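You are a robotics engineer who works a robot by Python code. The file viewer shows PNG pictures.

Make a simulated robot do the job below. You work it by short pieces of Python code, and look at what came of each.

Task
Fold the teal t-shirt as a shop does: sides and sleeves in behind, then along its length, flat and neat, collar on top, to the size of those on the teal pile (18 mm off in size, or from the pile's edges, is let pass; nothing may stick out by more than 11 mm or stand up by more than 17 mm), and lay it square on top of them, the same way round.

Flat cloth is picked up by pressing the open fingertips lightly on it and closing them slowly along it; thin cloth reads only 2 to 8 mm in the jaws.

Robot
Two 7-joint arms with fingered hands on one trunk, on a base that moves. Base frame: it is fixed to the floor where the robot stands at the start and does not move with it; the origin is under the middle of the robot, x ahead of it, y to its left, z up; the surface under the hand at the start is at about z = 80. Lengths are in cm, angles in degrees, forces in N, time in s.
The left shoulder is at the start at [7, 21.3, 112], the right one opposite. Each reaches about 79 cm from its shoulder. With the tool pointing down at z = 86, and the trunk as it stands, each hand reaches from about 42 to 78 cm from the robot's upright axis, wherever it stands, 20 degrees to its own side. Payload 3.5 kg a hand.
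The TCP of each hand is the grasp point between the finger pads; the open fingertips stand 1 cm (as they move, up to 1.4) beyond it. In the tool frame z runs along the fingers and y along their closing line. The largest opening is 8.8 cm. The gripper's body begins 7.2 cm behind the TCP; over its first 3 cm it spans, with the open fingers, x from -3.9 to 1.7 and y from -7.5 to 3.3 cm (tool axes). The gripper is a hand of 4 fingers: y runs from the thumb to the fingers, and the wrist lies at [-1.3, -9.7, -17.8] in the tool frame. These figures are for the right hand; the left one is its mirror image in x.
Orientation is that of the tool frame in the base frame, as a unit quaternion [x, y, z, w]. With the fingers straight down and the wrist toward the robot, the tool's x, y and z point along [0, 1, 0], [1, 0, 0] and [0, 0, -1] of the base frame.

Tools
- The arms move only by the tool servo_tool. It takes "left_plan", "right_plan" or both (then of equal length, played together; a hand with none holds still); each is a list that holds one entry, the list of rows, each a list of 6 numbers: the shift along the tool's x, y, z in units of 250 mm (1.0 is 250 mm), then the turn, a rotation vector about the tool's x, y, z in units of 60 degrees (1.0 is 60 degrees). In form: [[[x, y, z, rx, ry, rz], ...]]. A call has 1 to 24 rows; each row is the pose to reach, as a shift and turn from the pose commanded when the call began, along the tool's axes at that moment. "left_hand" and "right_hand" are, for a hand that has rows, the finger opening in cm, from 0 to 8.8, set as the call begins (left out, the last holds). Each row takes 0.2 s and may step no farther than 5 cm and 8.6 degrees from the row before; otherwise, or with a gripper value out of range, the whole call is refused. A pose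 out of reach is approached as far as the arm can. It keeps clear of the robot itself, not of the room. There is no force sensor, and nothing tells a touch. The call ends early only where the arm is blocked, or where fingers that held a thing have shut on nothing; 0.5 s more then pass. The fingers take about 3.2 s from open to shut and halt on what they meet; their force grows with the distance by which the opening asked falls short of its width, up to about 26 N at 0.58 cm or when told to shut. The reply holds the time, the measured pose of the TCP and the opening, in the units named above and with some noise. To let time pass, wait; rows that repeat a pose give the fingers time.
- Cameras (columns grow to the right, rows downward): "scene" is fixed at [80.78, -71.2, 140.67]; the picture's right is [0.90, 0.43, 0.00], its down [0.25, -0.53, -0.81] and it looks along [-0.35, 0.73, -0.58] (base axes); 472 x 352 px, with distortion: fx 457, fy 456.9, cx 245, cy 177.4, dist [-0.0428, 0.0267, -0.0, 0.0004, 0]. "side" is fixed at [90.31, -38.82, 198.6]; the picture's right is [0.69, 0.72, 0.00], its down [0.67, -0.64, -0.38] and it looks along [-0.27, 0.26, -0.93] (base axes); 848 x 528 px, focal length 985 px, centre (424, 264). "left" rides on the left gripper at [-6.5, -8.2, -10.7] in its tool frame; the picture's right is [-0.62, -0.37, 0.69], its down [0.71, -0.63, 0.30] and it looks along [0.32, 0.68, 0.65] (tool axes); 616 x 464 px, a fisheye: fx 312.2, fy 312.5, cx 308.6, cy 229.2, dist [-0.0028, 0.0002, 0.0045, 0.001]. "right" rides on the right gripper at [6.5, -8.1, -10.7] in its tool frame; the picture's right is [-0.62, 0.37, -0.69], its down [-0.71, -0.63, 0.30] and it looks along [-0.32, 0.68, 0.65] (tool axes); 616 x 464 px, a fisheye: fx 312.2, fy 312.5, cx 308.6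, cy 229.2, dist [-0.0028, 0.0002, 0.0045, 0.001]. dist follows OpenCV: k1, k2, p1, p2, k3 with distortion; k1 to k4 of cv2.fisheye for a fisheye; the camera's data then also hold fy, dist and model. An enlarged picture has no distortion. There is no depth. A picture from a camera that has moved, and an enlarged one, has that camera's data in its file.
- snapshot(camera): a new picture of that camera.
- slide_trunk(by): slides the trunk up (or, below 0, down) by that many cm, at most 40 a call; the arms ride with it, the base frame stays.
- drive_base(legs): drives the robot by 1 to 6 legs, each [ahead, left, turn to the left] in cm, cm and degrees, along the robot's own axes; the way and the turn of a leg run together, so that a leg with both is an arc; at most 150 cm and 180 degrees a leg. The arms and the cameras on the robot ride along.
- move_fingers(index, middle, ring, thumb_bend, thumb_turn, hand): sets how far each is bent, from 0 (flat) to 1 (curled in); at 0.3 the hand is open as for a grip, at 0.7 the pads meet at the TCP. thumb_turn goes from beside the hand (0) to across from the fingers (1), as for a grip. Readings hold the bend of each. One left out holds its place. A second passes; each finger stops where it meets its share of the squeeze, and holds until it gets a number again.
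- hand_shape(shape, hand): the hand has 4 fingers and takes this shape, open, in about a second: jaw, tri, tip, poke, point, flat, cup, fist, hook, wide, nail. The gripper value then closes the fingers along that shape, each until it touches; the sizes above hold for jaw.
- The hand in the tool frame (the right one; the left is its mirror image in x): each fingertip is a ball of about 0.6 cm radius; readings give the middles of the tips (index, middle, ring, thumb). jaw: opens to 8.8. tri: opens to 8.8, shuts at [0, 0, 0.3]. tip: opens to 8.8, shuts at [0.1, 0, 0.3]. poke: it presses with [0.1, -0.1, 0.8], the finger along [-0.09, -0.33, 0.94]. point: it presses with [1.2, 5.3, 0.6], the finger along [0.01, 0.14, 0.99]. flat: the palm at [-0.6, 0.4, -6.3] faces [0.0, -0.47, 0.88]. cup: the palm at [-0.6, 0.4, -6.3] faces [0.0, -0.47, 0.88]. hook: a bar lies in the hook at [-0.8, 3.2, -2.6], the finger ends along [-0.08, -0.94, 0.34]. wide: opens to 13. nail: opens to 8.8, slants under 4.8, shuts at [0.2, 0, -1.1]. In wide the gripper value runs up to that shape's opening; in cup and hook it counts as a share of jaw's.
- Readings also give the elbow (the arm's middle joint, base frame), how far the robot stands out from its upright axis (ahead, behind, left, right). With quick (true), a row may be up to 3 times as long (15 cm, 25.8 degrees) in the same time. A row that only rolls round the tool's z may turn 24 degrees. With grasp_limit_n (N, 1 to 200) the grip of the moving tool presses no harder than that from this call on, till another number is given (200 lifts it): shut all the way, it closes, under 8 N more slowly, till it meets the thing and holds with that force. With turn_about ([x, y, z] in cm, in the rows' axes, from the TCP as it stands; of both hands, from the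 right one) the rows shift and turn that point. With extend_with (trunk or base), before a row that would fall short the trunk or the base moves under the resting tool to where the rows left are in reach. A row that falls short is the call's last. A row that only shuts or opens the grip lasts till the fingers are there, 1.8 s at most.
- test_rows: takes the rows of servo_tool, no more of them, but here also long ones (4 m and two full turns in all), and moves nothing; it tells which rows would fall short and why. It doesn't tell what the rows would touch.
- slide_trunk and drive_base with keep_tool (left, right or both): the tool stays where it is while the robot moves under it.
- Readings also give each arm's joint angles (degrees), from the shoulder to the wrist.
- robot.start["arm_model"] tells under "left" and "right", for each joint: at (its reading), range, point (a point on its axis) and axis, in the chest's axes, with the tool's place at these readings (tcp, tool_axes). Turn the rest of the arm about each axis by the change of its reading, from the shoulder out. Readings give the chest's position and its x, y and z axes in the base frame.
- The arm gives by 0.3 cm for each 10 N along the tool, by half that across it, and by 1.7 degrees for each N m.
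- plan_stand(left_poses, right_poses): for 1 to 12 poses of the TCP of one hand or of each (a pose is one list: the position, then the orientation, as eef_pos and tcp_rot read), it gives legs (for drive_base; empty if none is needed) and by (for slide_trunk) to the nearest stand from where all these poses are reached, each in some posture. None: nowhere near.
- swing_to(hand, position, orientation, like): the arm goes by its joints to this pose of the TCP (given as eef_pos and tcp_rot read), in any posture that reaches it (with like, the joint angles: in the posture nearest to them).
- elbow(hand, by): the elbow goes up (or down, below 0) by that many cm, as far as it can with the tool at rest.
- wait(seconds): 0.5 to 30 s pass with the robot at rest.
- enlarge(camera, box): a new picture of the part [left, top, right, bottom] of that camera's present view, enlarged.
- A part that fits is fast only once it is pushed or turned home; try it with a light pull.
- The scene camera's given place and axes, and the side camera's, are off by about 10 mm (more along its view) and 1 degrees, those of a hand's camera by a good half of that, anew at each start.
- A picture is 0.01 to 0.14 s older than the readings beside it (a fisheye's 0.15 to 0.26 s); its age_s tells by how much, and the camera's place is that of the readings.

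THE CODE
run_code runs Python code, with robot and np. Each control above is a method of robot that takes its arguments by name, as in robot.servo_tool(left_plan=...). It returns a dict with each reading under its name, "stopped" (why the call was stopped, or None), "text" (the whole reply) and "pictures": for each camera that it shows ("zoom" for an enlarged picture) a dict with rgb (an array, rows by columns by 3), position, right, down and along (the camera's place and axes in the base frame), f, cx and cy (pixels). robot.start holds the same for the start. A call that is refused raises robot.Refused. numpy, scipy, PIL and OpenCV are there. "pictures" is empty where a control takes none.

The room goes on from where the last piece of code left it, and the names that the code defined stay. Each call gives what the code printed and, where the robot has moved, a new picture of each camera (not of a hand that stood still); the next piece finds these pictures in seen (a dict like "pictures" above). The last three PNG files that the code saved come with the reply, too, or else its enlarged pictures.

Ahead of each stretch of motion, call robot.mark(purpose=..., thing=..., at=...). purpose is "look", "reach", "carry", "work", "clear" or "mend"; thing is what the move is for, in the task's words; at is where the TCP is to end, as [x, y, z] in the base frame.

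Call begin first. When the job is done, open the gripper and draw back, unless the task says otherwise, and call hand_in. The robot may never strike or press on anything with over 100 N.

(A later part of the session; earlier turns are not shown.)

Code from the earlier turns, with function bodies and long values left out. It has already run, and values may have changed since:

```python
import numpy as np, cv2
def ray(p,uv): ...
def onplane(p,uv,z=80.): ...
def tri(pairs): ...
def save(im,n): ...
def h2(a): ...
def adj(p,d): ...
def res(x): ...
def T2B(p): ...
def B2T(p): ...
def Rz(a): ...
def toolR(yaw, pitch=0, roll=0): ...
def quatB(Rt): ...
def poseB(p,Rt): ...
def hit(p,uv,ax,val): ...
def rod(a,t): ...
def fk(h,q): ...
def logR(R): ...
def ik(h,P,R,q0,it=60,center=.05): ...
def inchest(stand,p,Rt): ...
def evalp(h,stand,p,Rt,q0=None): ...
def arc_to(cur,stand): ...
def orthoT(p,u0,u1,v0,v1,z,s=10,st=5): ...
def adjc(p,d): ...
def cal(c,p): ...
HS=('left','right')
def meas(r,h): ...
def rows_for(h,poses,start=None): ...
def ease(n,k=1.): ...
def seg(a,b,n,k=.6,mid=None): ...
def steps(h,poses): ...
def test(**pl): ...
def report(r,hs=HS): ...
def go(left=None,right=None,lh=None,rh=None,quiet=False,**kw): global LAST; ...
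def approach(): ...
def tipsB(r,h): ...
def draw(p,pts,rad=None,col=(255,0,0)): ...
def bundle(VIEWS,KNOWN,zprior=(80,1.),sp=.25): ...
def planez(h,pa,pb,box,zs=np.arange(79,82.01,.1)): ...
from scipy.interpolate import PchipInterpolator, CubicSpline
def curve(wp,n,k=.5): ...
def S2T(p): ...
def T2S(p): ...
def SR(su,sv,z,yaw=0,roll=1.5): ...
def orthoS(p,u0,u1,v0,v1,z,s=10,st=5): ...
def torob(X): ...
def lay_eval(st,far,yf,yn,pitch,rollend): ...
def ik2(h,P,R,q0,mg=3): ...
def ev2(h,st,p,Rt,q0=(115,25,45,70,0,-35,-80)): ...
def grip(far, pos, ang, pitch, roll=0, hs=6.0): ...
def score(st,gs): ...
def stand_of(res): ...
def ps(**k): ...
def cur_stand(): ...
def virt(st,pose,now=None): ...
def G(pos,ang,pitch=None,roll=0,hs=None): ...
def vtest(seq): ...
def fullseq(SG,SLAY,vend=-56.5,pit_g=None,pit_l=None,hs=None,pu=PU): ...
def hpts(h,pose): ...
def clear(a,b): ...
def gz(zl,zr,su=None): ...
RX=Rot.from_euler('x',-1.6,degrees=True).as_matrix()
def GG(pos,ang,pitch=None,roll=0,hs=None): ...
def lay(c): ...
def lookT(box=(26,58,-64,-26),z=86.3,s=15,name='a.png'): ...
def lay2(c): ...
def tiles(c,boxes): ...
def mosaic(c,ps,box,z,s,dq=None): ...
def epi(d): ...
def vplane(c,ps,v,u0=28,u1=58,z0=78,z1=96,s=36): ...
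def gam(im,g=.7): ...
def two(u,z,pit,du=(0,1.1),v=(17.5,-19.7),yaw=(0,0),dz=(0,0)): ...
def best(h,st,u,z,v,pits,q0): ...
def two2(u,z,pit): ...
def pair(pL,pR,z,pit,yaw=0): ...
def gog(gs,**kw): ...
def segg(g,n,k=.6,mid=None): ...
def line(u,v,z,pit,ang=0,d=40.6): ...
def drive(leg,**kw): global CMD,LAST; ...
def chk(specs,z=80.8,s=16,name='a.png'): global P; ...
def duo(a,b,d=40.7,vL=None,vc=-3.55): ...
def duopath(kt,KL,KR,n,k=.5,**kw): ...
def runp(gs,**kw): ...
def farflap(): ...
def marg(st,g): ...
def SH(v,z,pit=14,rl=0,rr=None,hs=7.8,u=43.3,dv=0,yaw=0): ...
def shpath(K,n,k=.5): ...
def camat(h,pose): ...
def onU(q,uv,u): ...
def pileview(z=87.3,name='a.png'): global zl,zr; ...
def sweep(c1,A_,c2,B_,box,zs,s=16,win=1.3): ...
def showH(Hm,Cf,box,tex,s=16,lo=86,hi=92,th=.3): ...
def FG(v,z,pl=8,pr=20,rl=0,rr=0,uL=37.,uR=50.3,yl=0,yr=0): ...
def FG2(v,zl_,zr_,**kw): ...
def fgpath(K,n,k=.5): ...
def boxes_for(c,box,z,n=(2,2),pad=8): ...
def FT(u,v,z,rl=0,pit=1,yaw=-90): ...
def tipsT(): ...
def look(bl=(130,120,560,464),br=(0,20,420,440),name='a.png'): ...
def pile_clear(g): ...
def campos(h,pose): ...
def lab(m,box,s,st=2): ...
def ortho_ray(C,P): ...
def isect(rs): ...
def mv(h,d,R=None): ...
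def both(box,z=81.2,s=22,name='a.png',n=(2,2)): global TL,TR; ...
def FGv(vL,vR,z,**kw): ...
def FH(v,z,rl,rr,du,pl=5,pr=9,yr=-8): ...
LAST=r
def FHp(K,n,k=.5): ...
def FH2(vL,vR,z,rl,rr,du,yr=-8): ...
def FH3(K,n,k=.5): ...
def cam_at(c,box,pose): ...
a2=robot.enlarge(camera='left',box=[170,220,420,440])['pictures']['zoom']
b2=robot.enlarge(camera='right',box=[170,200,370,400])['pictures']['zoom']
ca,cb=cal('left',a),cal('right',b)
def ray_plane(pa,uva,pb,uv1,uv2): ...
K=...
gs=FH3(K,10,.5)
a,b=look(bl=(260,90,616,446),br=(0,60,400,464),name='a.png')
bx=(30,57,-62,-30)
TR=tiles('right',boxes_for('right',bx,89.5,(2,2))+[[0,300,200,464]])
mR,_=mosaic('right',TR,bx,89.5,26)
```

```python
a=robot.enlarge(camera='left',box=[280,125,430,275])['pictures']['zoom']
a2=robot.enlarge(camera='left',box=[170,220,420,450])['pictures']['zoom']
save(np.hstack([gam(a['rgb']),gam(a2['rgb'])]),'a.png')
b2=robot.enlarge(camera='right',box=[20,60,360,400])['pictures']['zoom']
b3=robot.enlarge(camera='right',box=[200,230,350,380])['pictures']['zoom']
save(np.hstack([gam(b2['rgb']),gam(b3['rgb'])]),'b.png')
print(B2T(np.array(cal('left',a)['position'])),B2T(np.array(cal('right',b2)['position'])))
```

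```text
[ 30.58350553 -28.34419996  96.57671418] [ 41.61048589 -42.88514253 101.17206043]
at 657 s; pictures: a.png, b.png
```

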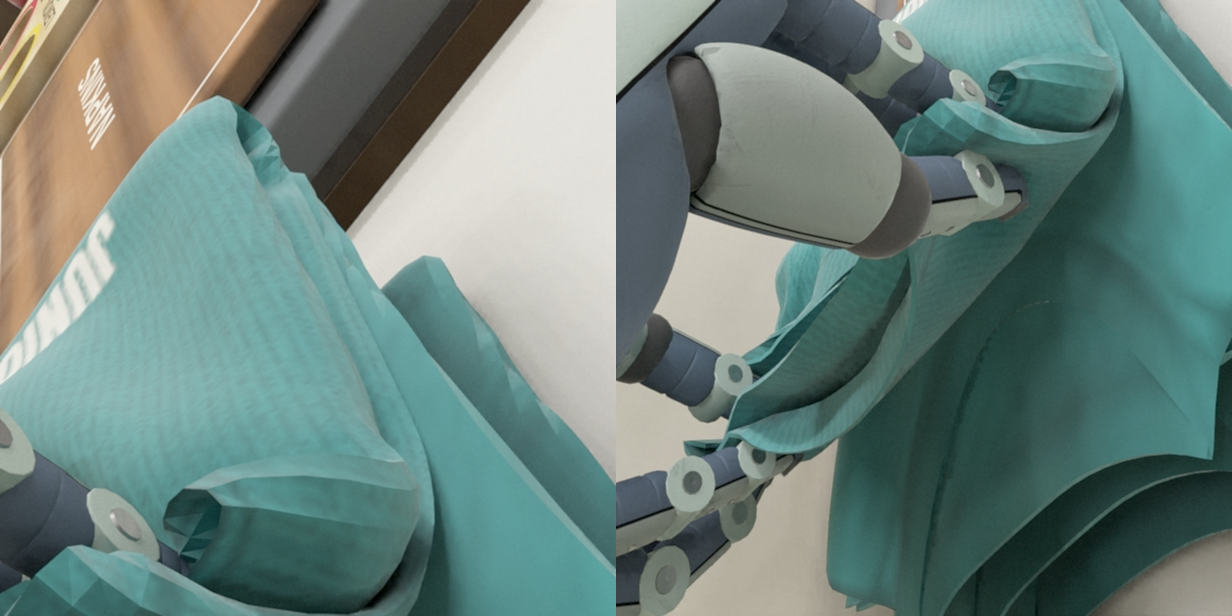

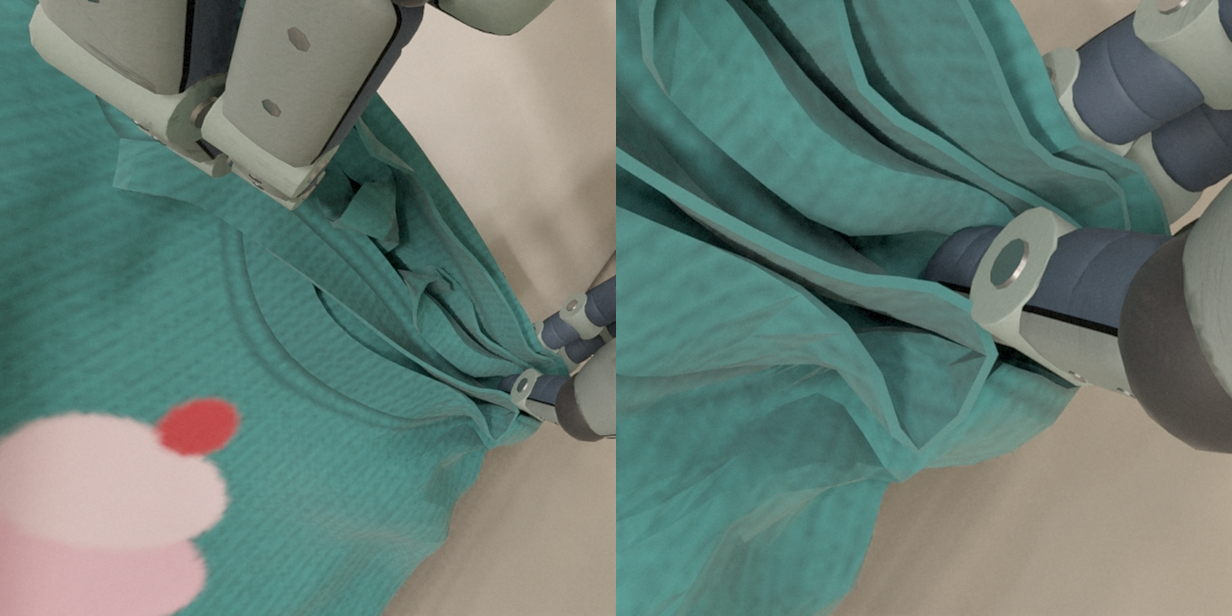

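```python
ca=cal('left',a)
for nm,p,uv in [('fold top',ca,(220,97)),('fold tip',ca,(278,150)),('lower layer edge',ca,(303,175)),('lower edge2',ca,(380,290)),('lower edge3',ca,(430,470)),('upper edge',ca,(345,340)),('J top',ca,(113,268)),('J bot',ca,(108,212)),('pile edge',ca,(440,370)),('pile edge',ca,(600,550)),('pile low corner',ca,(432,257))]:
    print(nm,[B2T(onplane(p,[uv],z)[0])[:2].round(1).tolist() for z in (85.3,86.5,87.5,88.5,89.5)])
print(RX)
for h in HS: print(h,B2T(tipsB(LAST,h)).round(1))
```

```text
fold top [[35.5, -68.7], [35.0, -64.4], [34.6, -60.9], [34.1, -57.3], [33.7, -53.7]]
fold tip [[34.8, -60.6], [34.4, -57.2], [34.0, -54.3], [33.6, -51.5], [33.3, -48.6]]
lower layer edge [[34.6, -57.8], [34.2, -54.7], [33.8, -52.1], [33.5, -49.5], [33.1, -46.9]]
lower edge2 [[34.6, -50.3], [34.2, -48.0], [33.8, -46.0], [33.5, -44.1], [33.1, -42.1]]
lower edge3 [[35.7, -44.7], [35.1, -43.0], [34.7, -41.5], [34.2, -40.1], [33.8, -38.6]]
upper edge [[35.9, -50.1], [35.3, -47.8], [34.8, -45.9], [34.4, -43.9], [33.9, -42.0]]
J top [[42.3, -67.3], [41.1, -63.2], [40.0, -59.7], [39.0, -56.3], [37.9, -52.8]]
J bot [[42.0, -72.5], [40.8, -67.8], [39.8, -63.9], [38.8, -59.9], [37.7, -56.0]]
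pile edge [[34.5, -46.5], [34.1, -44.6], [33.8, -43.0], [33.4, -41.4], [33.1, -39.8]]
pile edge [[34.1, -40.6], [33.7, -39.3], [33.4, -38.2], [33.1, -37.1], [32.8, -36.0]]
pile low corner [[33.4, -49.5], [33.1, -47.2], [32.8, -45.4], [32.6, -43.5], [32.3, -41.6]]
[[ 1.         -0.          0.        ]
 [ 0.          0.99961012  0.02792164]
 [-0.         -0.02792164  0.99961012]]
left [[ 37.6 -40.5  89.8]
 [ 39.1 -40.5  89.8]
 [ 40.3 -40.1  90.1]
 [ 38.3 -39.   89.4]]
right [[ 49.5 -38.2  89.5]
 [ 51.1 -38.2  89.8]
 [ 52.3 -38.6  90.5]
 [ 50.2 -39.6  90.2]]
at 657 s; pictures: none, as the robot has not moved
```

```python
vl=[-40.15,-39.95,-39.7,-39.4,-39.1,-38.75,-38.35,-37.8,-37.1,-36.2,-35.2,-34.1,-33.0,-32.0,-31.3,-31.0,-31.0,-31.0]
zz=[90,89.95,89.9,89.8,89.7,89.6,89.5,89.4,89.3,89.3,89.3,89.3,89.4,89.9,91,92.6,94.0,94.6]
dl=np.interp(np.arange(18),[0,6,12,17],[1.8,1.8,1.0,0.6])
gs=[FH2(v,v+d,z,-20,-18,-0.9,-4) for v,z,d in zip(vl,zz,dl)]
print([round(clear(g['left'],g['right']),1) for g in gs])
robot.mark(purpose='clear',thing='folded teal t-shirt on the teal pile',at=[float(x) for x in T2B(gs[-1]['left'][0])])
r=runp(gs,lh=4,rh=4)
a,b=look(bl=(200,60,600,460),br=(0,60,400,464),name='a.png')
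both((30,57,-60,-29),89.0,20,'b.png')
```

```text
[2.4, 2.4, 2.4, 2.4, 2.4, 2.4, 2.4, 2.5, 2.6, 2.7, 2.8, 2.9, 3.0, 3.1, 3.1, 3.2, 3.2, 3.3]
[1.6 0. ] [1.6 0. ]
t 662.3 chest z 117.24
left p [ 38.03 -31.06  94.76] err [ 0.03 -0.06  0.16] rot err [0.1 0.  0.3] gap 3.97 bend [0.52, 0.52, 0.52, 0.52, 1.0] 
   tips [[-0.53, 2.61, 0.32], [0.88, 2.55, 0.44], [2.24, 2.63, 0.05], [-0.05, -2.68, 0.33]] q [113.0, 35.9, 40.4, 107.5, -8.5, -11.5, -93.5]
right p [ 49.96 -30.51  94.75] err [-0.09 -0.11  0.15] rot err [-0.1  0.1 -0.1] gap 3.86 bend [0.52, 0.52, 0.52, 0.52, 1.0] 
   tips [[0.58, 2.55, 0.31], [-0.99, 2.6, 0.27], [-2.32, 2.63, -0.01], [-0.05, -2.72, 0.32]] q [111.3, -14.0, 24.1, 49.1, -1.9, -48.9, -79.7]
at 662 s; pictures: scene, right, left, side, a.png, b.png
```

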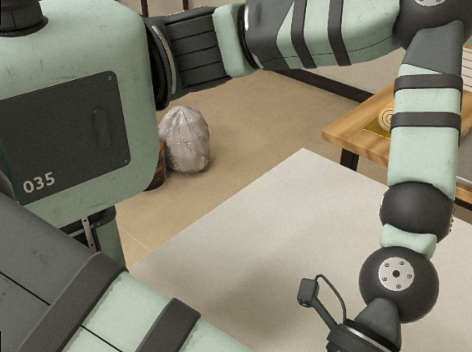

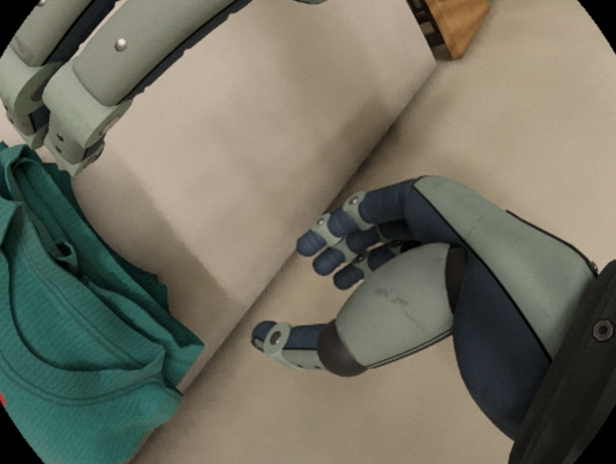

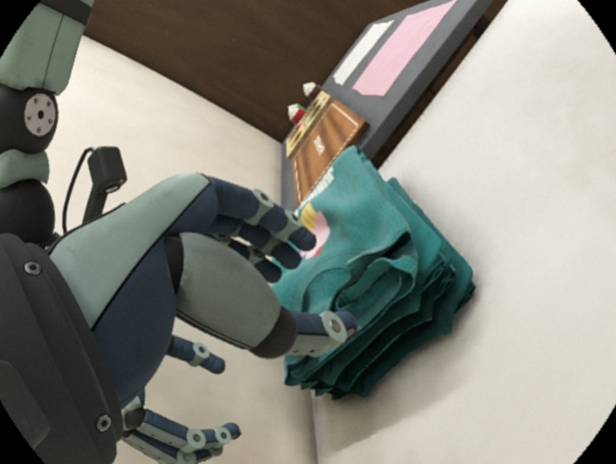

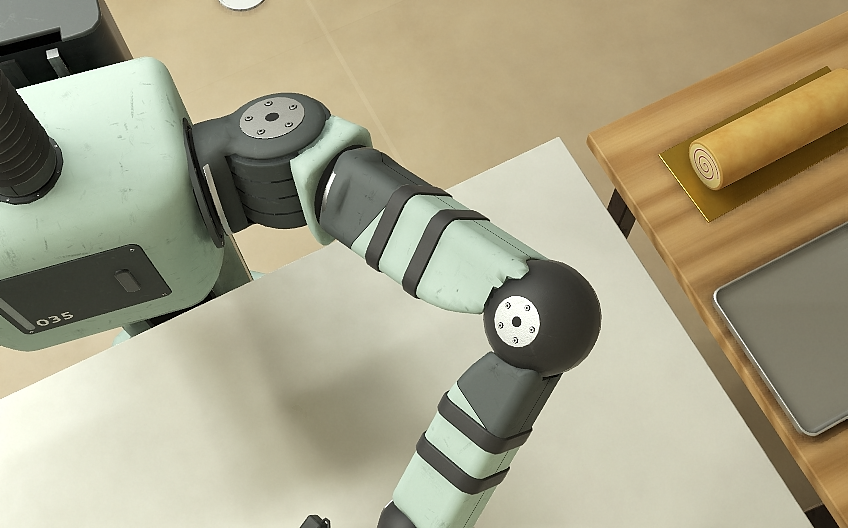

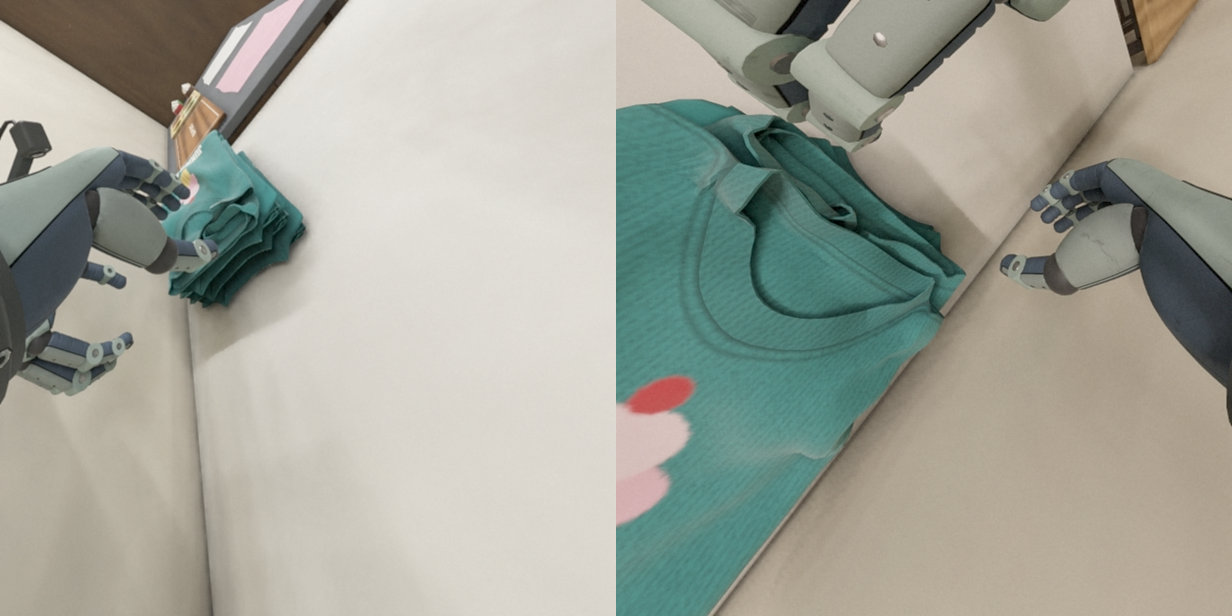

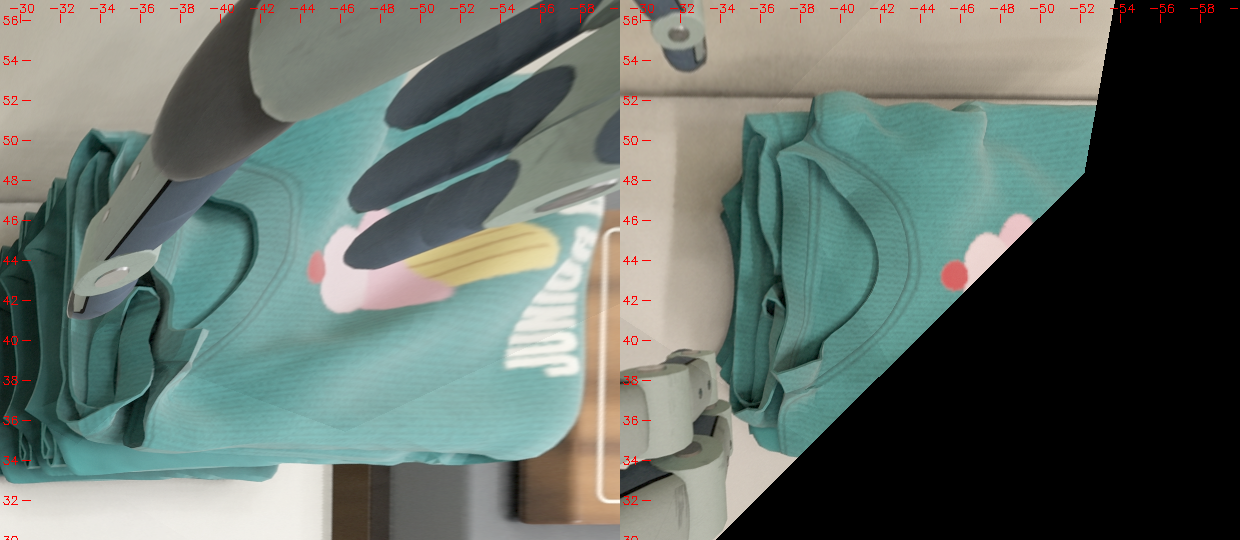

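```python
a=robot.enlarge(camera='left',box=[300,190,480,370])['pictures']['zoom']
a1=robot.enlarge(camera='left',box=[275,130,425,280])['pictures']['zoom']
save(np.hstack([gam(a['rgb']),gam(a1['rgb'])]),'a.png')
b=robot.enlarge(camera='right',box=[0,135,150,305])['pictures']['zoom']
b1=robot.enlarge(camera='right',box=[60,270,230,464])['pictures']['zoom']
save(np.hstack([gam(b['rgb']),gam(b1['rgb'])]),'b.png')
a2=robot.enlarge(camera='left',box=[270,280,400,410])['pictures']['zoom']
save(gam(a2['rgb']),'c.png')
print(B2T(np.array(cal('left',a)['position'])),B2T(np.array(cal('right',b)['position'])))
```

```text
[ 30.5562601  -19.26595062 101.21778964] [ 41.54431268 -34.90395207 105.80155697]
at 662 s; pictures: a.png, b.png, c.png
```

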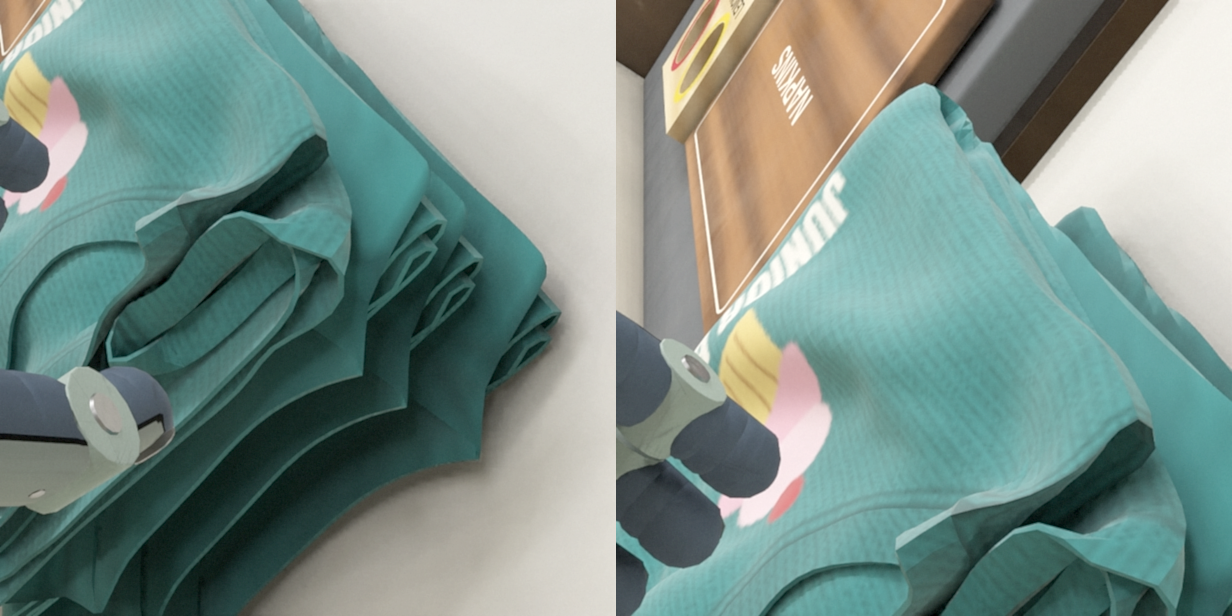

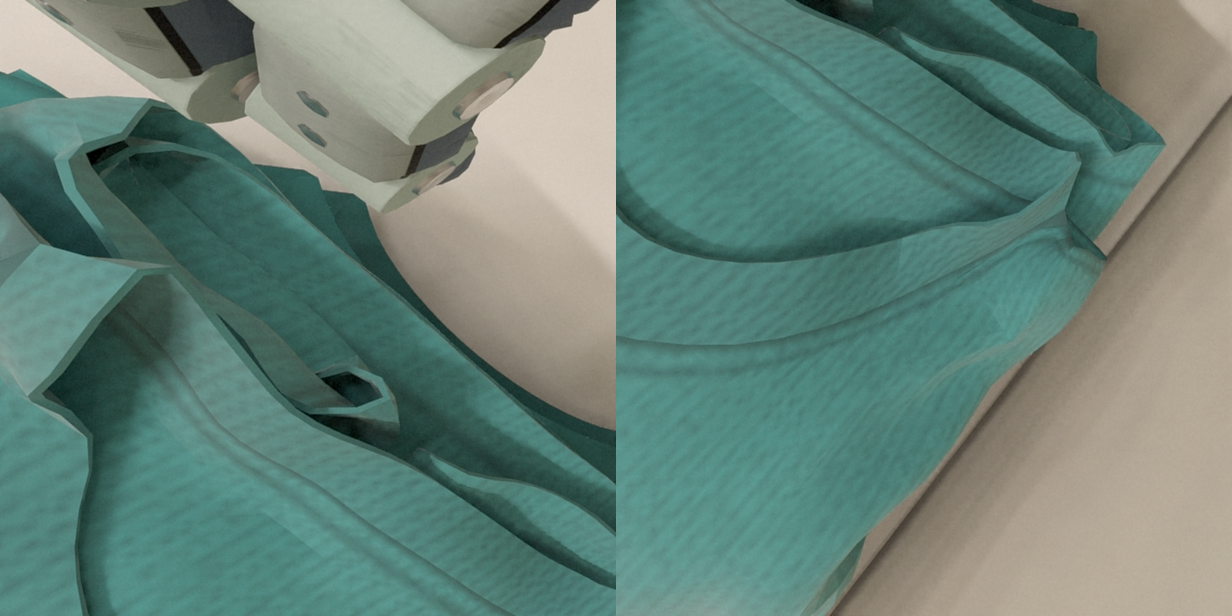

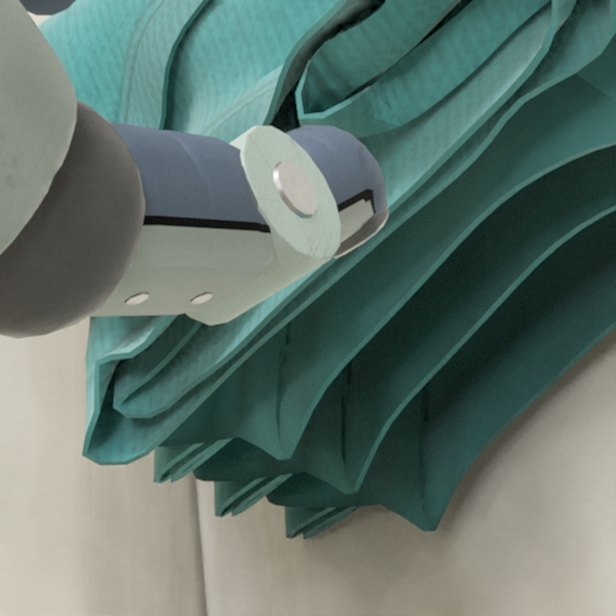

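```python
ca,ca1,ca2,cb,cb1=cal('left',a),cal('left',a1),cal('left',a2),cal('right',b),cal('right',b1)
def T3(pairs):
    X,e=tri(pairs); return B2T(X).round(1),np.round(e,0)
for nm,pr in [('neck corner A',[(ca,(138,224)),(cb,(32,398))]),('neck corner B',[(ca,(138,224)),(cb,(175,268))]),('neck corner C',[(ca,(148,262)),(cb,(175,268))]),('collar root',[(ca,(136,242)),(cb,(90,440))]),
   ('flap inner end',[(ca,(110,345)),(cb,(388,392))]),('flap top',[(ca,(238,213)),(cb,(60,160))]),('flap top2',[(ca,(238,213)),(cb,(110,255))]),('hem near corner',[(ca,(340,260)),(cb,(150,102))]),('hem near corner2',[(ca,(268,222)),(cb,(60,160))]),
   ('far hem corner',[(ca2,(85,455)),(cb1,(548,145))]),('far flap end',[(ca2,(118,408)),(cb1,(512,145))]),('far flap corner',[(ca2,(100,362)),(cb1,(490,155))]),('pile neck far',[(ca2,(288,455)),(cb1,(480,33))])]:
    print(nm,*T3(pr))
for nm,p,uv in [('near shoulder',ca,(325,140)),('near shoulder low',ca,(325,165)),('pile near neck',ca,(362,376)),('pile near shoulder',ca,(428,175)),('far neck',cb1,(462,155)),('far neck2',cb1,(450,215)),('far shoulder',cb1,(488,260)),('far hem',cb1,(548,145)),('fold top',ca1,(310,85))]:
    print(nm,[B2T(onplane(p,[uv],z)[0])[:2].round(1).tolist() for z in (85.3,86.5,87.5,88.5,89.5,90.5)])
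```

```text
neck corner A [ 39.6 -38.6  89.7] [18. 55.]
neck corner B [ 38.9 -36.3  90.8] [2. 6.]
neck corner C [ 39.1 -36.1  90.3] [19. 45.]
collar root [ 40.3 -38.9  89.1] [15. 42.]
flap inner end [ 42.2 -36.2  89.2] [5. 9.]
flap top [ 36.9 -36.   89.4] [15. 38.]
flap top2 [ 37.7 -37.   88.4] [2. 5.]
hem near corner [ 36.1 -34.5  87.5] [15. 29.]
hem near corner2 [ 36.7 -36.   88.6] [16. 41.]
far hem corner [ 52.3 -35.2  87.6] [15.  9.]
far flap end [ 51.4 -35.8  87.3] [15.  9.]
far flap corner [ 50.6 -36.3  88.2] [19. 13.]
pile neck far [ 48.5 -33.7  85.2] [12.  7.]
near shoulder [[35.8, -40.6], [35.4, -39.0], [35.1, -37.7], [34.8, -36.3], [34.4, -35.0], [34.1, -33.6]]
near shoulder low [[36.2, -39.8], [35.8, -38.3], [35.4, -37.0], [35.1, -35.7], [34.7, -34.4], [34.4, -33.1]]
pile near neck [[38.3, -33.5], [37.7, -32.5], [37.2, -31.6], [36.8, -30.7], [36.3, -29.8], [35.8, -28.9]]
pile near shoulder [[34.2, -36.7], [33.9, -35.4], [33.7, -34.3], [33.5, -33.2], [33.3, -32.1], [33.0, -31.0]]
far neck [[50.9, -37.3], [50.3, -37.2], [49.9, -37.0], [49.4, -36.9], [49.0, -36.8], [48.5, -36.7]]
far neck2 [[52.1, -39.0], [51.4, -38.7], [50.9, -38.5], [50.4, -38.3], [49.9, -38.1], [49.4, -37.9]]
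far shoulder [[54.5, -39.6], [53.7, -39.3], [53.1, -39.1], [52.4, -38.9], [51.8, -38.6], [51.2, -38.4]]
far hem [[53.4, -35.4], [52.7, -35.4], [52.1, -35.4], [51.6, -35.4], [51.0, -35.3], [50.4, -35.3]]
fold top [[35.2, -66.5], [34.9, -62.9], [34.6, -60.0], [34.3, -57.0], [34.0, -54.0], [33.7, -51.1]]
at 662 s; pictures: none, as the robot has not moved
```

```python
def FS(vL,vR,zL,zR,uL=36.9,uR=49.8,rl=-10,rr=-12,pl=5,pr=9,yr=-4):
    g=FG(0,0,pl,pr,rl,rr,uL,uR,0,yr); g['left'][0][1:]=vL,zL; g['right'][0][1:]=vR,zR; return g
def tips_closed(g):
    T={'left':[[-0.5,0.6,0.3],[0.9,0.6,0.3],[2.3,0.6,0],[0,-0.7,0.3]],'right':[[0.5,0.6,0.3],[-0.9,0.6,0.3],[-2.3,0.6,0],[0,-0.7,0.3]]}
    return {h:(g[h][0]+np.array(T[h])@g[h][1].T).round(1).tolist() for h in HS}
g=FS(-41.8,-42.6,88.2,88.1); print(tips_closed(g), clear(g['left'],g['right']))
def KP(K,n,k=.5,F=FS):
    K=np.array(K,float); m=np.c_[(K[:,0]+K[:,1])/2,(K[:,2]+K[:,3])/2]; s=np.r_[0,np.cumsum(np.linalg.norm(np.diff(m,axis=0),axis=1))]; f=PchipInterpolator(s/s[-1],K)
    return [F(*f(t)) for t in np.minimum(ease(n,k),1)]
K=[(-31,-30.4,94.6,94.6,38,50.05,-20,-18),(-37,-37.2,94.2,94.2,37.4,49.9,-14,-15),(-41.2,-41.9,92.3,92.3,37,49.8,-11,-12.5),(-41.8,-42.6,90,90,36.9,49.8,-10,-12),(-41.8,-42.6,88.2,88.1,36.9,49.8,-10,-12)]
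gs=KP(K,15,.7)
print([round(clear(g['left'],g['right']),1) for g in gs])
robot.mark(purpose='mend',thing='top layer of the teal t-shirt, to smooth it over the hem',at=[float(x) for x in T2B(gs[-1]['left'][0])])
r=runp(gs,lh=0,rh=0)
a,b=look(bl=(200,100,520,420),br=(0,60,400,464),name='a.png')
bx=(30,57,-58,-29)
TR=tiles('right',boxes_for('right',bx,88.8,(2,2))+[[0,300,200,464]]); mR,_=mosaic('right',TR,bx,88.8,26)
save(lab(mR,bx,26),'b.png')
```

```text
{'left': [[36.4, -42.5, 88.0], [37.8, -42.4, 88.1], [39.2, -42.4, 88.5], [36.9, -41.2, 87.8]], 'right': [[49.4, -42.0, 87.6], [50.8, -42.1, 87.9], [52.1, -42.1, 88.4], [49.8, -43.3, 87.9]]} 4.088110826714413
[3.3, 3.3, 3.4, 3.4, 3.5, 3.6, 3.7, 3.9, 4.0, 4.1, 4.1, 4.1, 4.1, 4.1, 4.1]
[1.5 1.1] [1.7 0.8]
t 666.4 chest z 117.19
left p [ 36.95 -41.81  88.32] err [ 0.05 -0.01  0.12] rot err [-0.   0.2 -0. ] gap 0.0 bend [0.71, 0.71, 0.72, 0.7, 1.0] 
   tips [[-0.47, -0.03, 0.22], [0.98, -0.03, 0.44], [2.29, -0.25, 0.09], [0.27, -0.04, 0.12]] q [104.6, 11.0, 45.1, 92.4, -1.1, -4.0, -83.2]
right p [ 49.71 -42.87  88.3 ] err [-0.09 -0.27  0.2 ] rot err [-0.3 -0.1  0.1] gap 0.0 bend [0.72, 0.71, 0.72, 0.7, 1.0] 
   tips [[0.52, -0.31, 0.24], [-1.12, 0.02, 0.38], [-2.35, -0.19, 0.02], [-0.19, 0.12, 0.06]] q [104.4, 2.1, 19.1, 52.9, -12.4, -45.2, -89.4]
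at 666 s; pictures: scene, right, left, side, a.png, b.png
```

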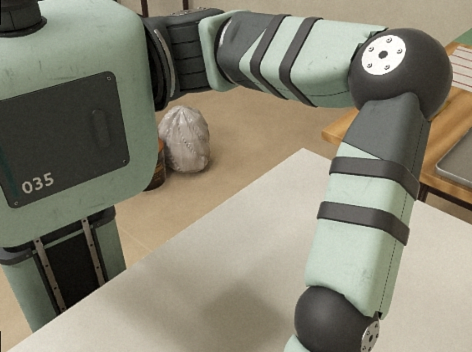

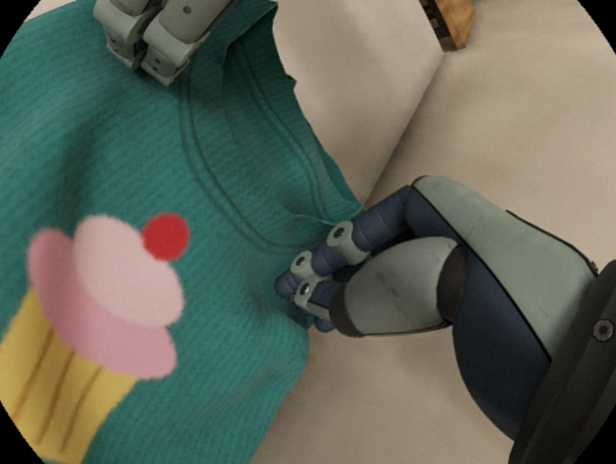

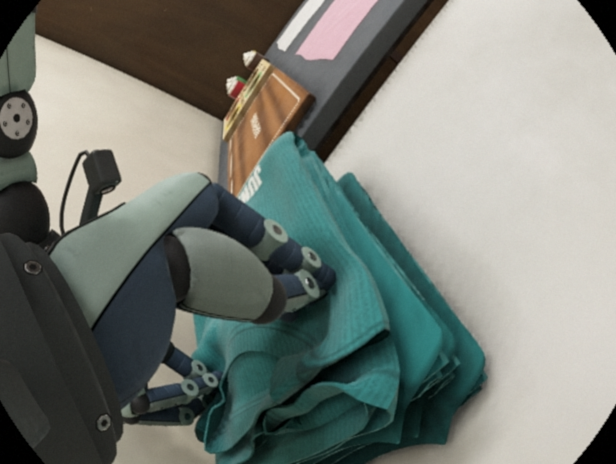

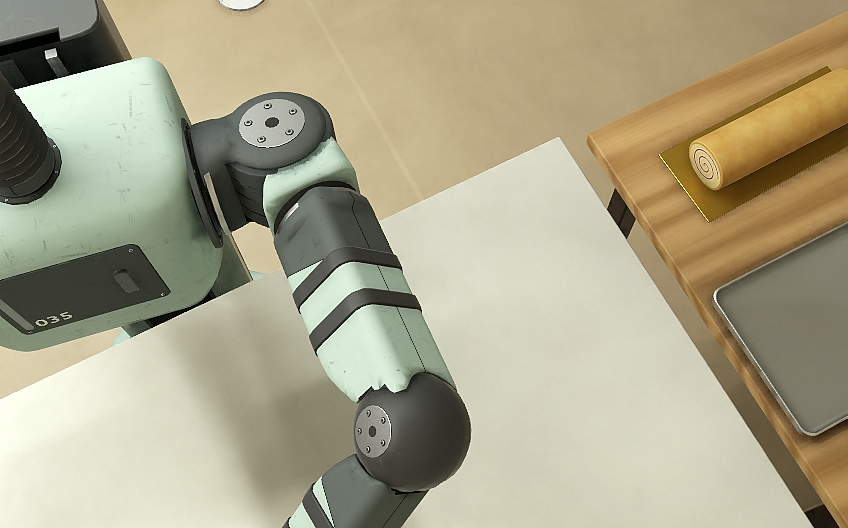

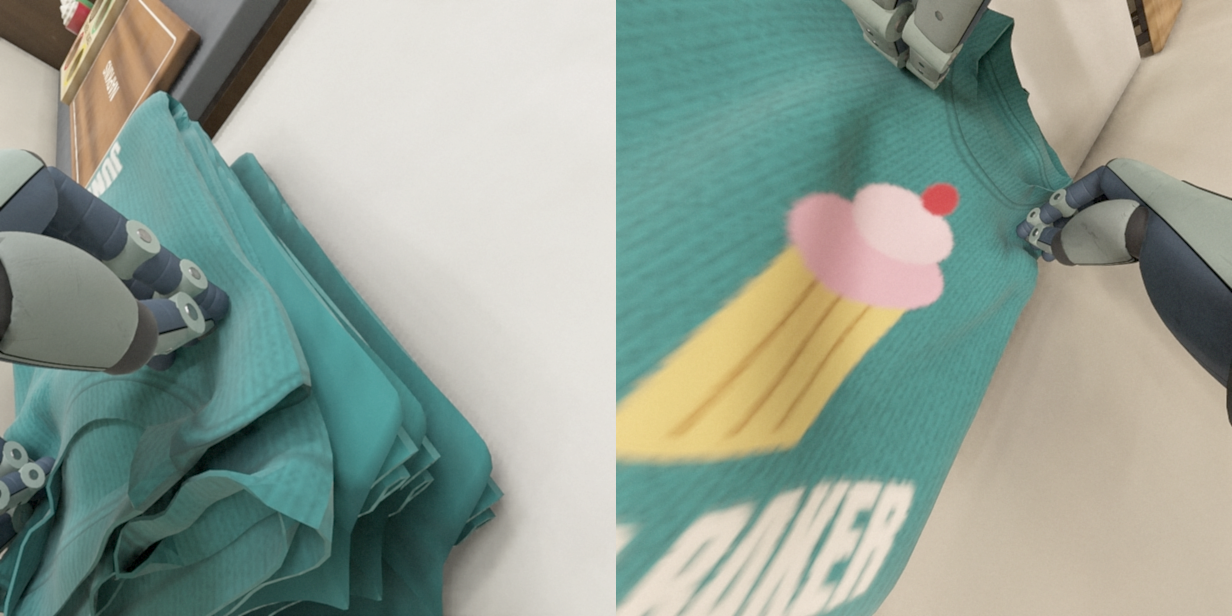

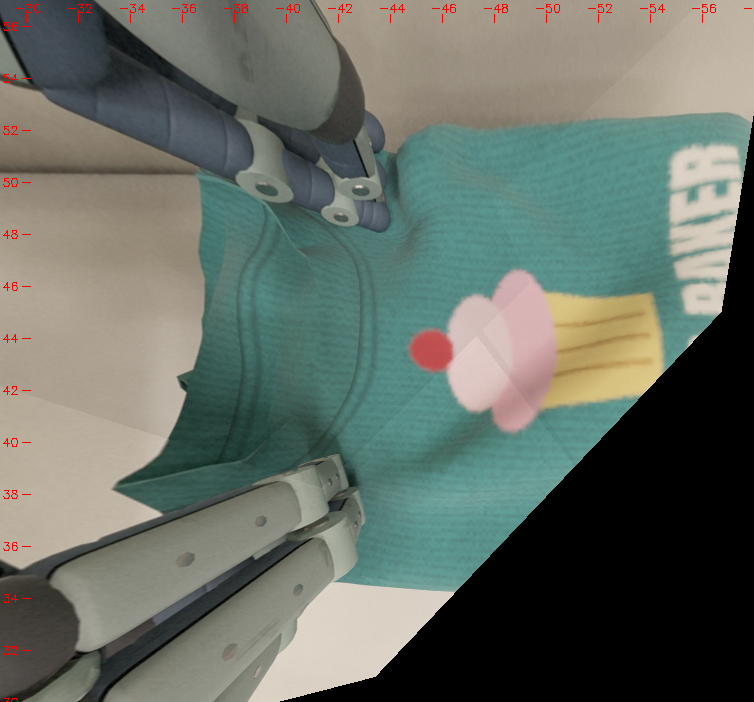

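```python
K=[(-41.8,-42.6,88.2,88.1),(-41.4,-42.1,87.85,87.85),(-40.6,-41.2,87.75,87.8),(-39.8,-40.2,87.75,87.8)]
gs=KP(K,8,.5)
robot.mark(purpose='work',thing='top layer of the teal t-shirt, smoothed toward the collar end',at=[float(x) for x in T2B(gs[-1]['left'][0])])
r=runp(gs)
a,b=look(bl=(200,100,520,420),br=(0,60,400,464),name='a.png')
bx=(30,57,-58,-29)
TR=tiles('right',boxes_for('right',bx,88.8,(2,2))+[[0,300,200,464]]); mR,_=mosaic('right',TR,bx,88.8,26)
save(lab(mR,bx,26),'b.png')
```

```text
[0.4 0. ] [0.4 0. ]
t 668.5 chest z 117.19
left p [ 37.03 -39.95  88.  ] err [ 0.13 -0.15  0.25] rot err [-0.1  0.  -0. ] gap 0.0 bend [0.71, 0.71, 0.72, 0.7, 1.0] 
   tips [[-0.47, -0.03, 0.22], [0.98, -0.03, 0.44], [2.29, -0.25, 0.09], [0.27, -0.04, 0.12]] q [105.1, 13.8, 43.5, 94.7, -2.5, -3.9, -85.0]
right p [ 49.72 -40.54  88.09] err [-0.08 -0.34  0.29] rot err [-0.4 -0.1  0.1] gap 0.0 bend [0.73, 0.71, 0.72, 0.7, 1.0] 
   tips [[0.48, -0.22, 0.08], [-1.12, 0.02, 0.38], [-2.35, -0.19, 0.02], [-0.19, 0.12, 0.06]] q [104.1, -0.5, 19.8, 52.7, -11.5, -44.0, -87.8]
at 668 s; pictures: scene, right, left, side, a.png, b.png
```

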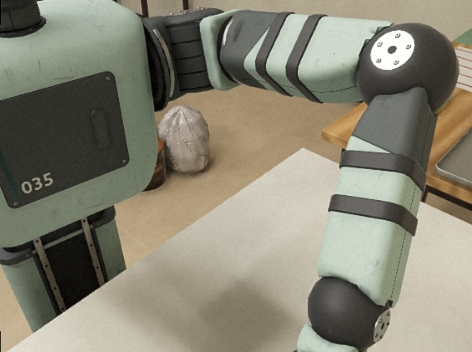

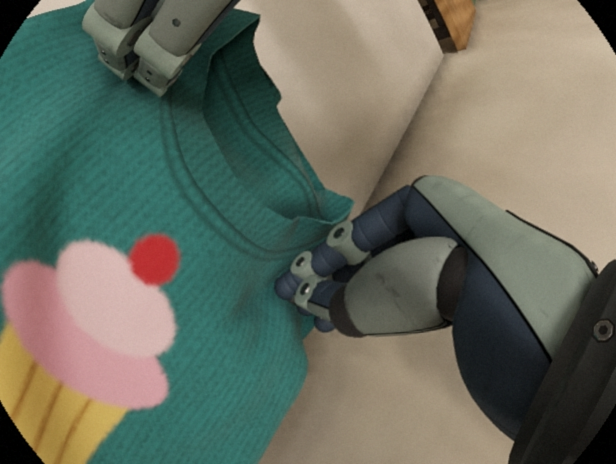

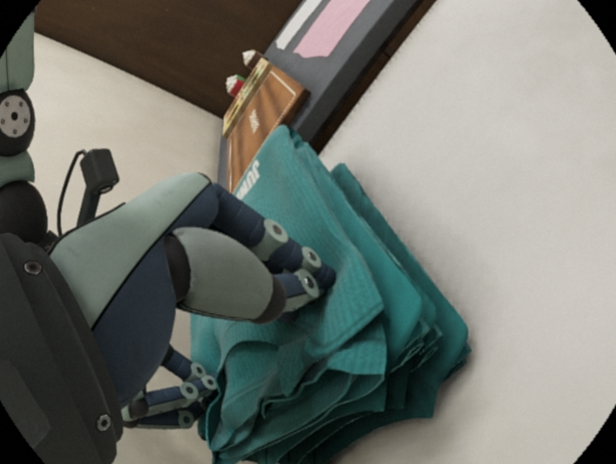

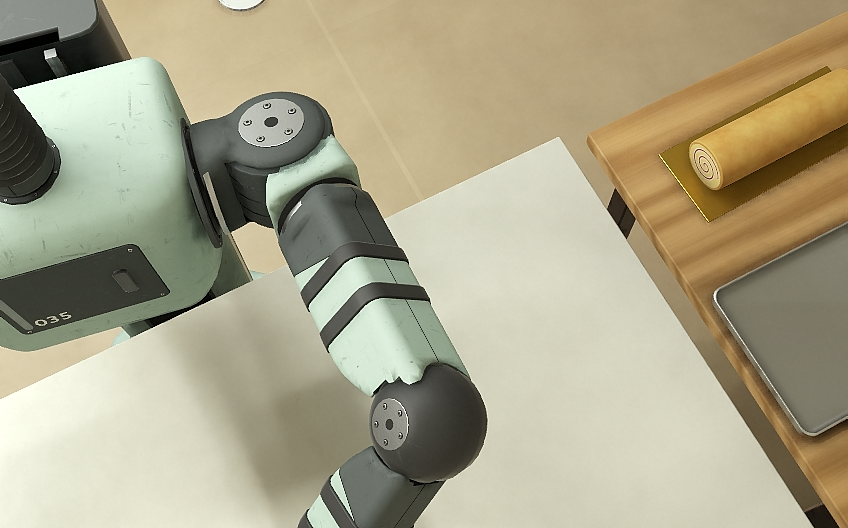

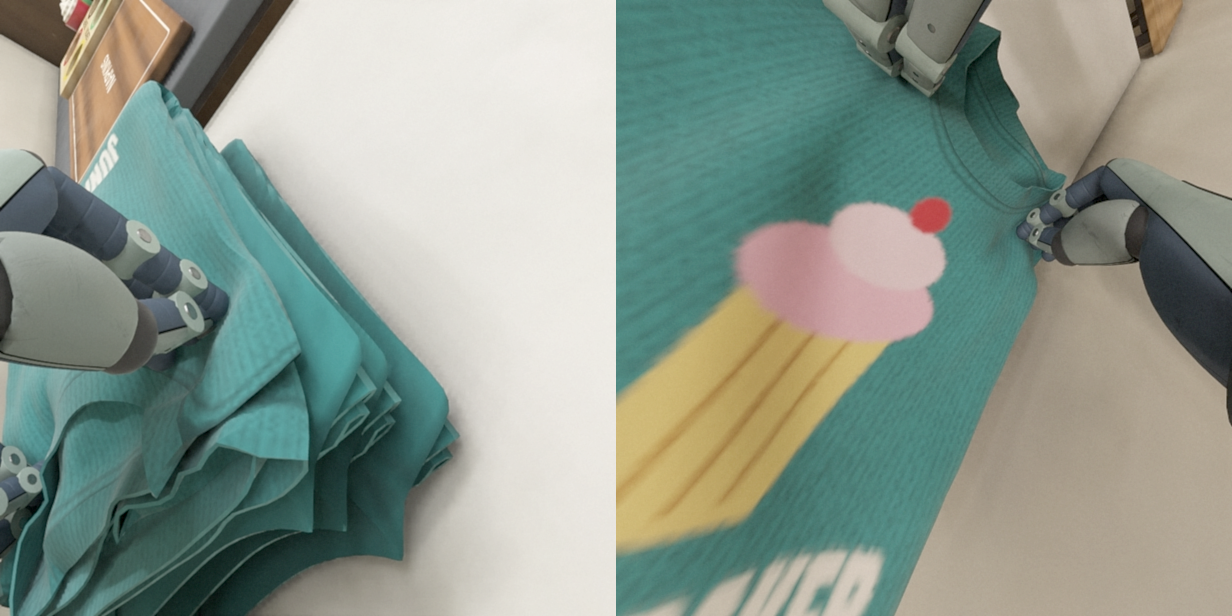

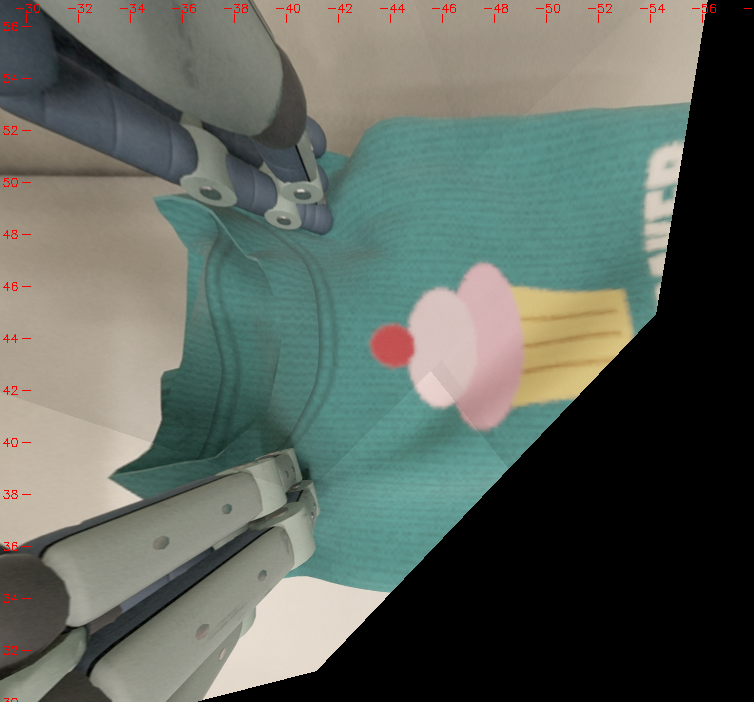

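```python
q0=cam_at('left',(200,100,520,420),FS(-41.8,-42.6,88.2,88.1)['left']); q1=cal('left',a)
print(B2T(np.array(q1['position'])))
for nm,u0,u1 in [('hem near corner low',(330,558),(307,497)),('hem near corner up',(322,527),(308,460)),('shoulder corner',(310,385),(300,353)),('neck corner',(132,503),(153,495)),('fold top',(163,91),(152,81)),('fold low',(200,122),(188,110)),('pile shoulder',(400,410),(360,360)),('J',(121,165),(118,158))]:
    print(nm,[ (B2T(onplane(q0,[u0],z)[0])[:2].round(1).tolist(),B2T(onplane(q1,[u1],z)[0])[:2].round(1).tolist()) for z in (85.3,87,88,89)])
a=robot.enlarge(camera='left',box=[170,280,430,464])['pictures']['zoom']
a1=robot.enlarge(camera='left',box=[230,110,380,260])['pictures']['zoom']
save(np.hstack([gam(a['rgb']),gam(a1['rgb'])]),'a.png')
```

```text
[ 29.60352322 -29.37527914  96.40392359]
hem near corner low [([38.2, -34.9], [37.8, -34.2]), ([36.9, -34.4], [36.6, -33.5]), ([36.2, -34.1], [35.8, -33.1]), ([35.4, -33.8], [35.1, -32.6])]
hem near corner up [([38.1, -35.6], [37.3, -35.0]), ([36.8, -35.0], [36.1, -34.1]), ([36.1, -34.6], [35.4, -33.6]), ([35.4, -34.3], [34.7, -33.1])]
shoulder corner [([36.3, -39.0], [35.9, -37.8]), ([35.4, -37.9], [34.9, -36.5]), ([34.8, -37.2], [34.3, -35.7]), ([34.2, -36.6], [33.8, -35.0])]
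neck corner [([47.1, -40.6], [44.9, -37.8]), ([44.6, -39.3], [42.6, -36.5]), ([43.0, -38.5], [41.2, -35.8]), ([41.5, -37.7], [39.8, -35.0])]
fold top [([35.9, -67.9], [36.2, -68.7]), ([35.0, -62.5], [35.2, -62.7]), ([34.5, -59.4], [34.6, -59.1]), ([33.9, -56.2], [34.0, -55.6])]
fold low [([34.7, -57.9], [34.7, -57.7]), ([33.9, -54.0], [33.9, -53.4]), ([33.5, -51.7], [33.5, -50.8]), ([33.0, -49.4], [33.0, -48.3])]
pile shoulder [([34.3, -36.7], [34.3, -36.2]), ([33.6, -35.9], [33.5, -35.2]), ([33.2, -35.5], [33.1, -34.5]), ([32.8, -35.0], [32.7, -33.9])]
J [([43.1, -67.0], [42.8, -65.3]), ([41.2, -61.7], [40.8, -59.8]), ([40.0, -58.6], [39.6, -56.6]), ([38.8, -55.6], [38.4, -53.3])]
at 668 s; pictures: a.png
```

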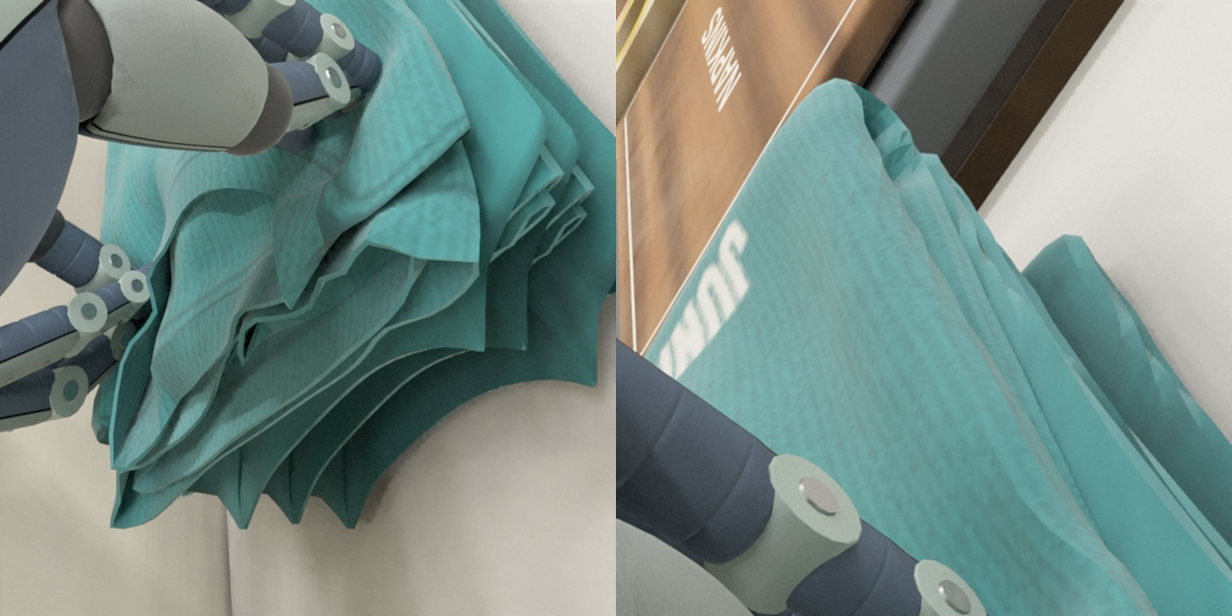

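```python
ca=cal('left',a)
for nm,uv in [('pile neck near',(484,350)),('pile neck far',(243,527)),('hem0',(478,270)),('hem1',(420,316)),('hem2',(350,351)),('hem3',(260,425)),('hem4',(150,520)),('hem far',(113,527)),('hem near up',(478,258)),('flap near tip',(243,362)),('neck near',(290,308)),('neck far',(116,470)),('shoulder near',(468,130)),('far shoulder',(100,440))]:
    print(nm,[B2T(onplane(ca,[uv],z)[0])[:2].round(1).tolist() for z in (85.3,86,86.5,87.5,88.5,89.5)])
b=robot.enlarge(camera='right',box=[150,0,400,260])['pictures']['zoom']; save(gam(b['rgb']),'b.png')
print(B2T(np.array(cal('right',b)['position'])))
```

```text
pile neck near [[38.1, -33.5], [37.5, -33.2], [37.2, -33.1], [36.4, -32.7], [35.6, -32.3], [34.9, -31.9]]
pile neck far [[48.5, -33.5], [47.3, -33.2], [46.5, -33.0], [44.8, -32.7], [43.1, -32.3], [41.4, -31.9]]
hem0 [[37.4, -34.9], [36.9, -34.5], [36.6, -34.3], [35.8, -33.8], [35.1, -33.3], [34.4, -32.8]]
hem1 [[39.5, -34.9], [38.9, -34.6], [38.5, -34.3], [37.6, -33.8], [36.7, -33.3], [35.8, -32.8]]
hem2 [[42.4, -35.4], [41.6, -35.0], [41.0, -34.7], [39.8, -34.2], [38.7, -33.6], [37.5, -33.1]]
hem3 [[47.2, -35.4], [46.0, -35.0], [45.3, -34.8], [43.7, -34.2], [42.1, -33.7], [40.5, -33.1]]
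hem4 [[54.9, -35.4], [53.3, -35.0], [52.2, -34.7], [49.9, -34.2], [47.6, -33.7], [45.4, -33.1]]
hem far [[58.4, -36.1], [56.6, -35.7], [55.3, -35.4], [52.7, -34.8], [50.1, -34.2], [47.5, -33.6]]
hem near up [[37.3, -35.1], [36.8, -34.7], [36.4, -34.5], [35.7, -34.0], [35.1, -33.4], [34.4, -32.9]]
flap near tip [[47.8, -37.4], [46.7, -36.9], [45.9, -36.6], [44.2, -35.8], [42.6, -35.1], [40.9, -34.4]]
neck near [[44.8, -37.7], [43.8, -37.1], [43.1, -36.8], [41.8, -36.0], [40.4, -35.3], [39.0, -34.5]]
neck far [[58.5, -37.9], [56.7, -37.4], [55.4, -37.0], [52.8, -36.2], [50.2, -35.5], [47.6, -34.7]]
shoulder near [[35.9, -37.8], [35.5, -37.2], [35.2, -36.9], [34.7, -36.1], [34.1, -35.4], [33.5, -34.6]]
far shoulder [[60.7, -39.7], [58.8, -39.1], [57.4, -38.6], [54.6, -37.7], [51.8, -36.7], [49.0, -35.8]]
[ 41.2774093  -45.98572579  98.60679213]
at 668 s; pictures: b.png
```

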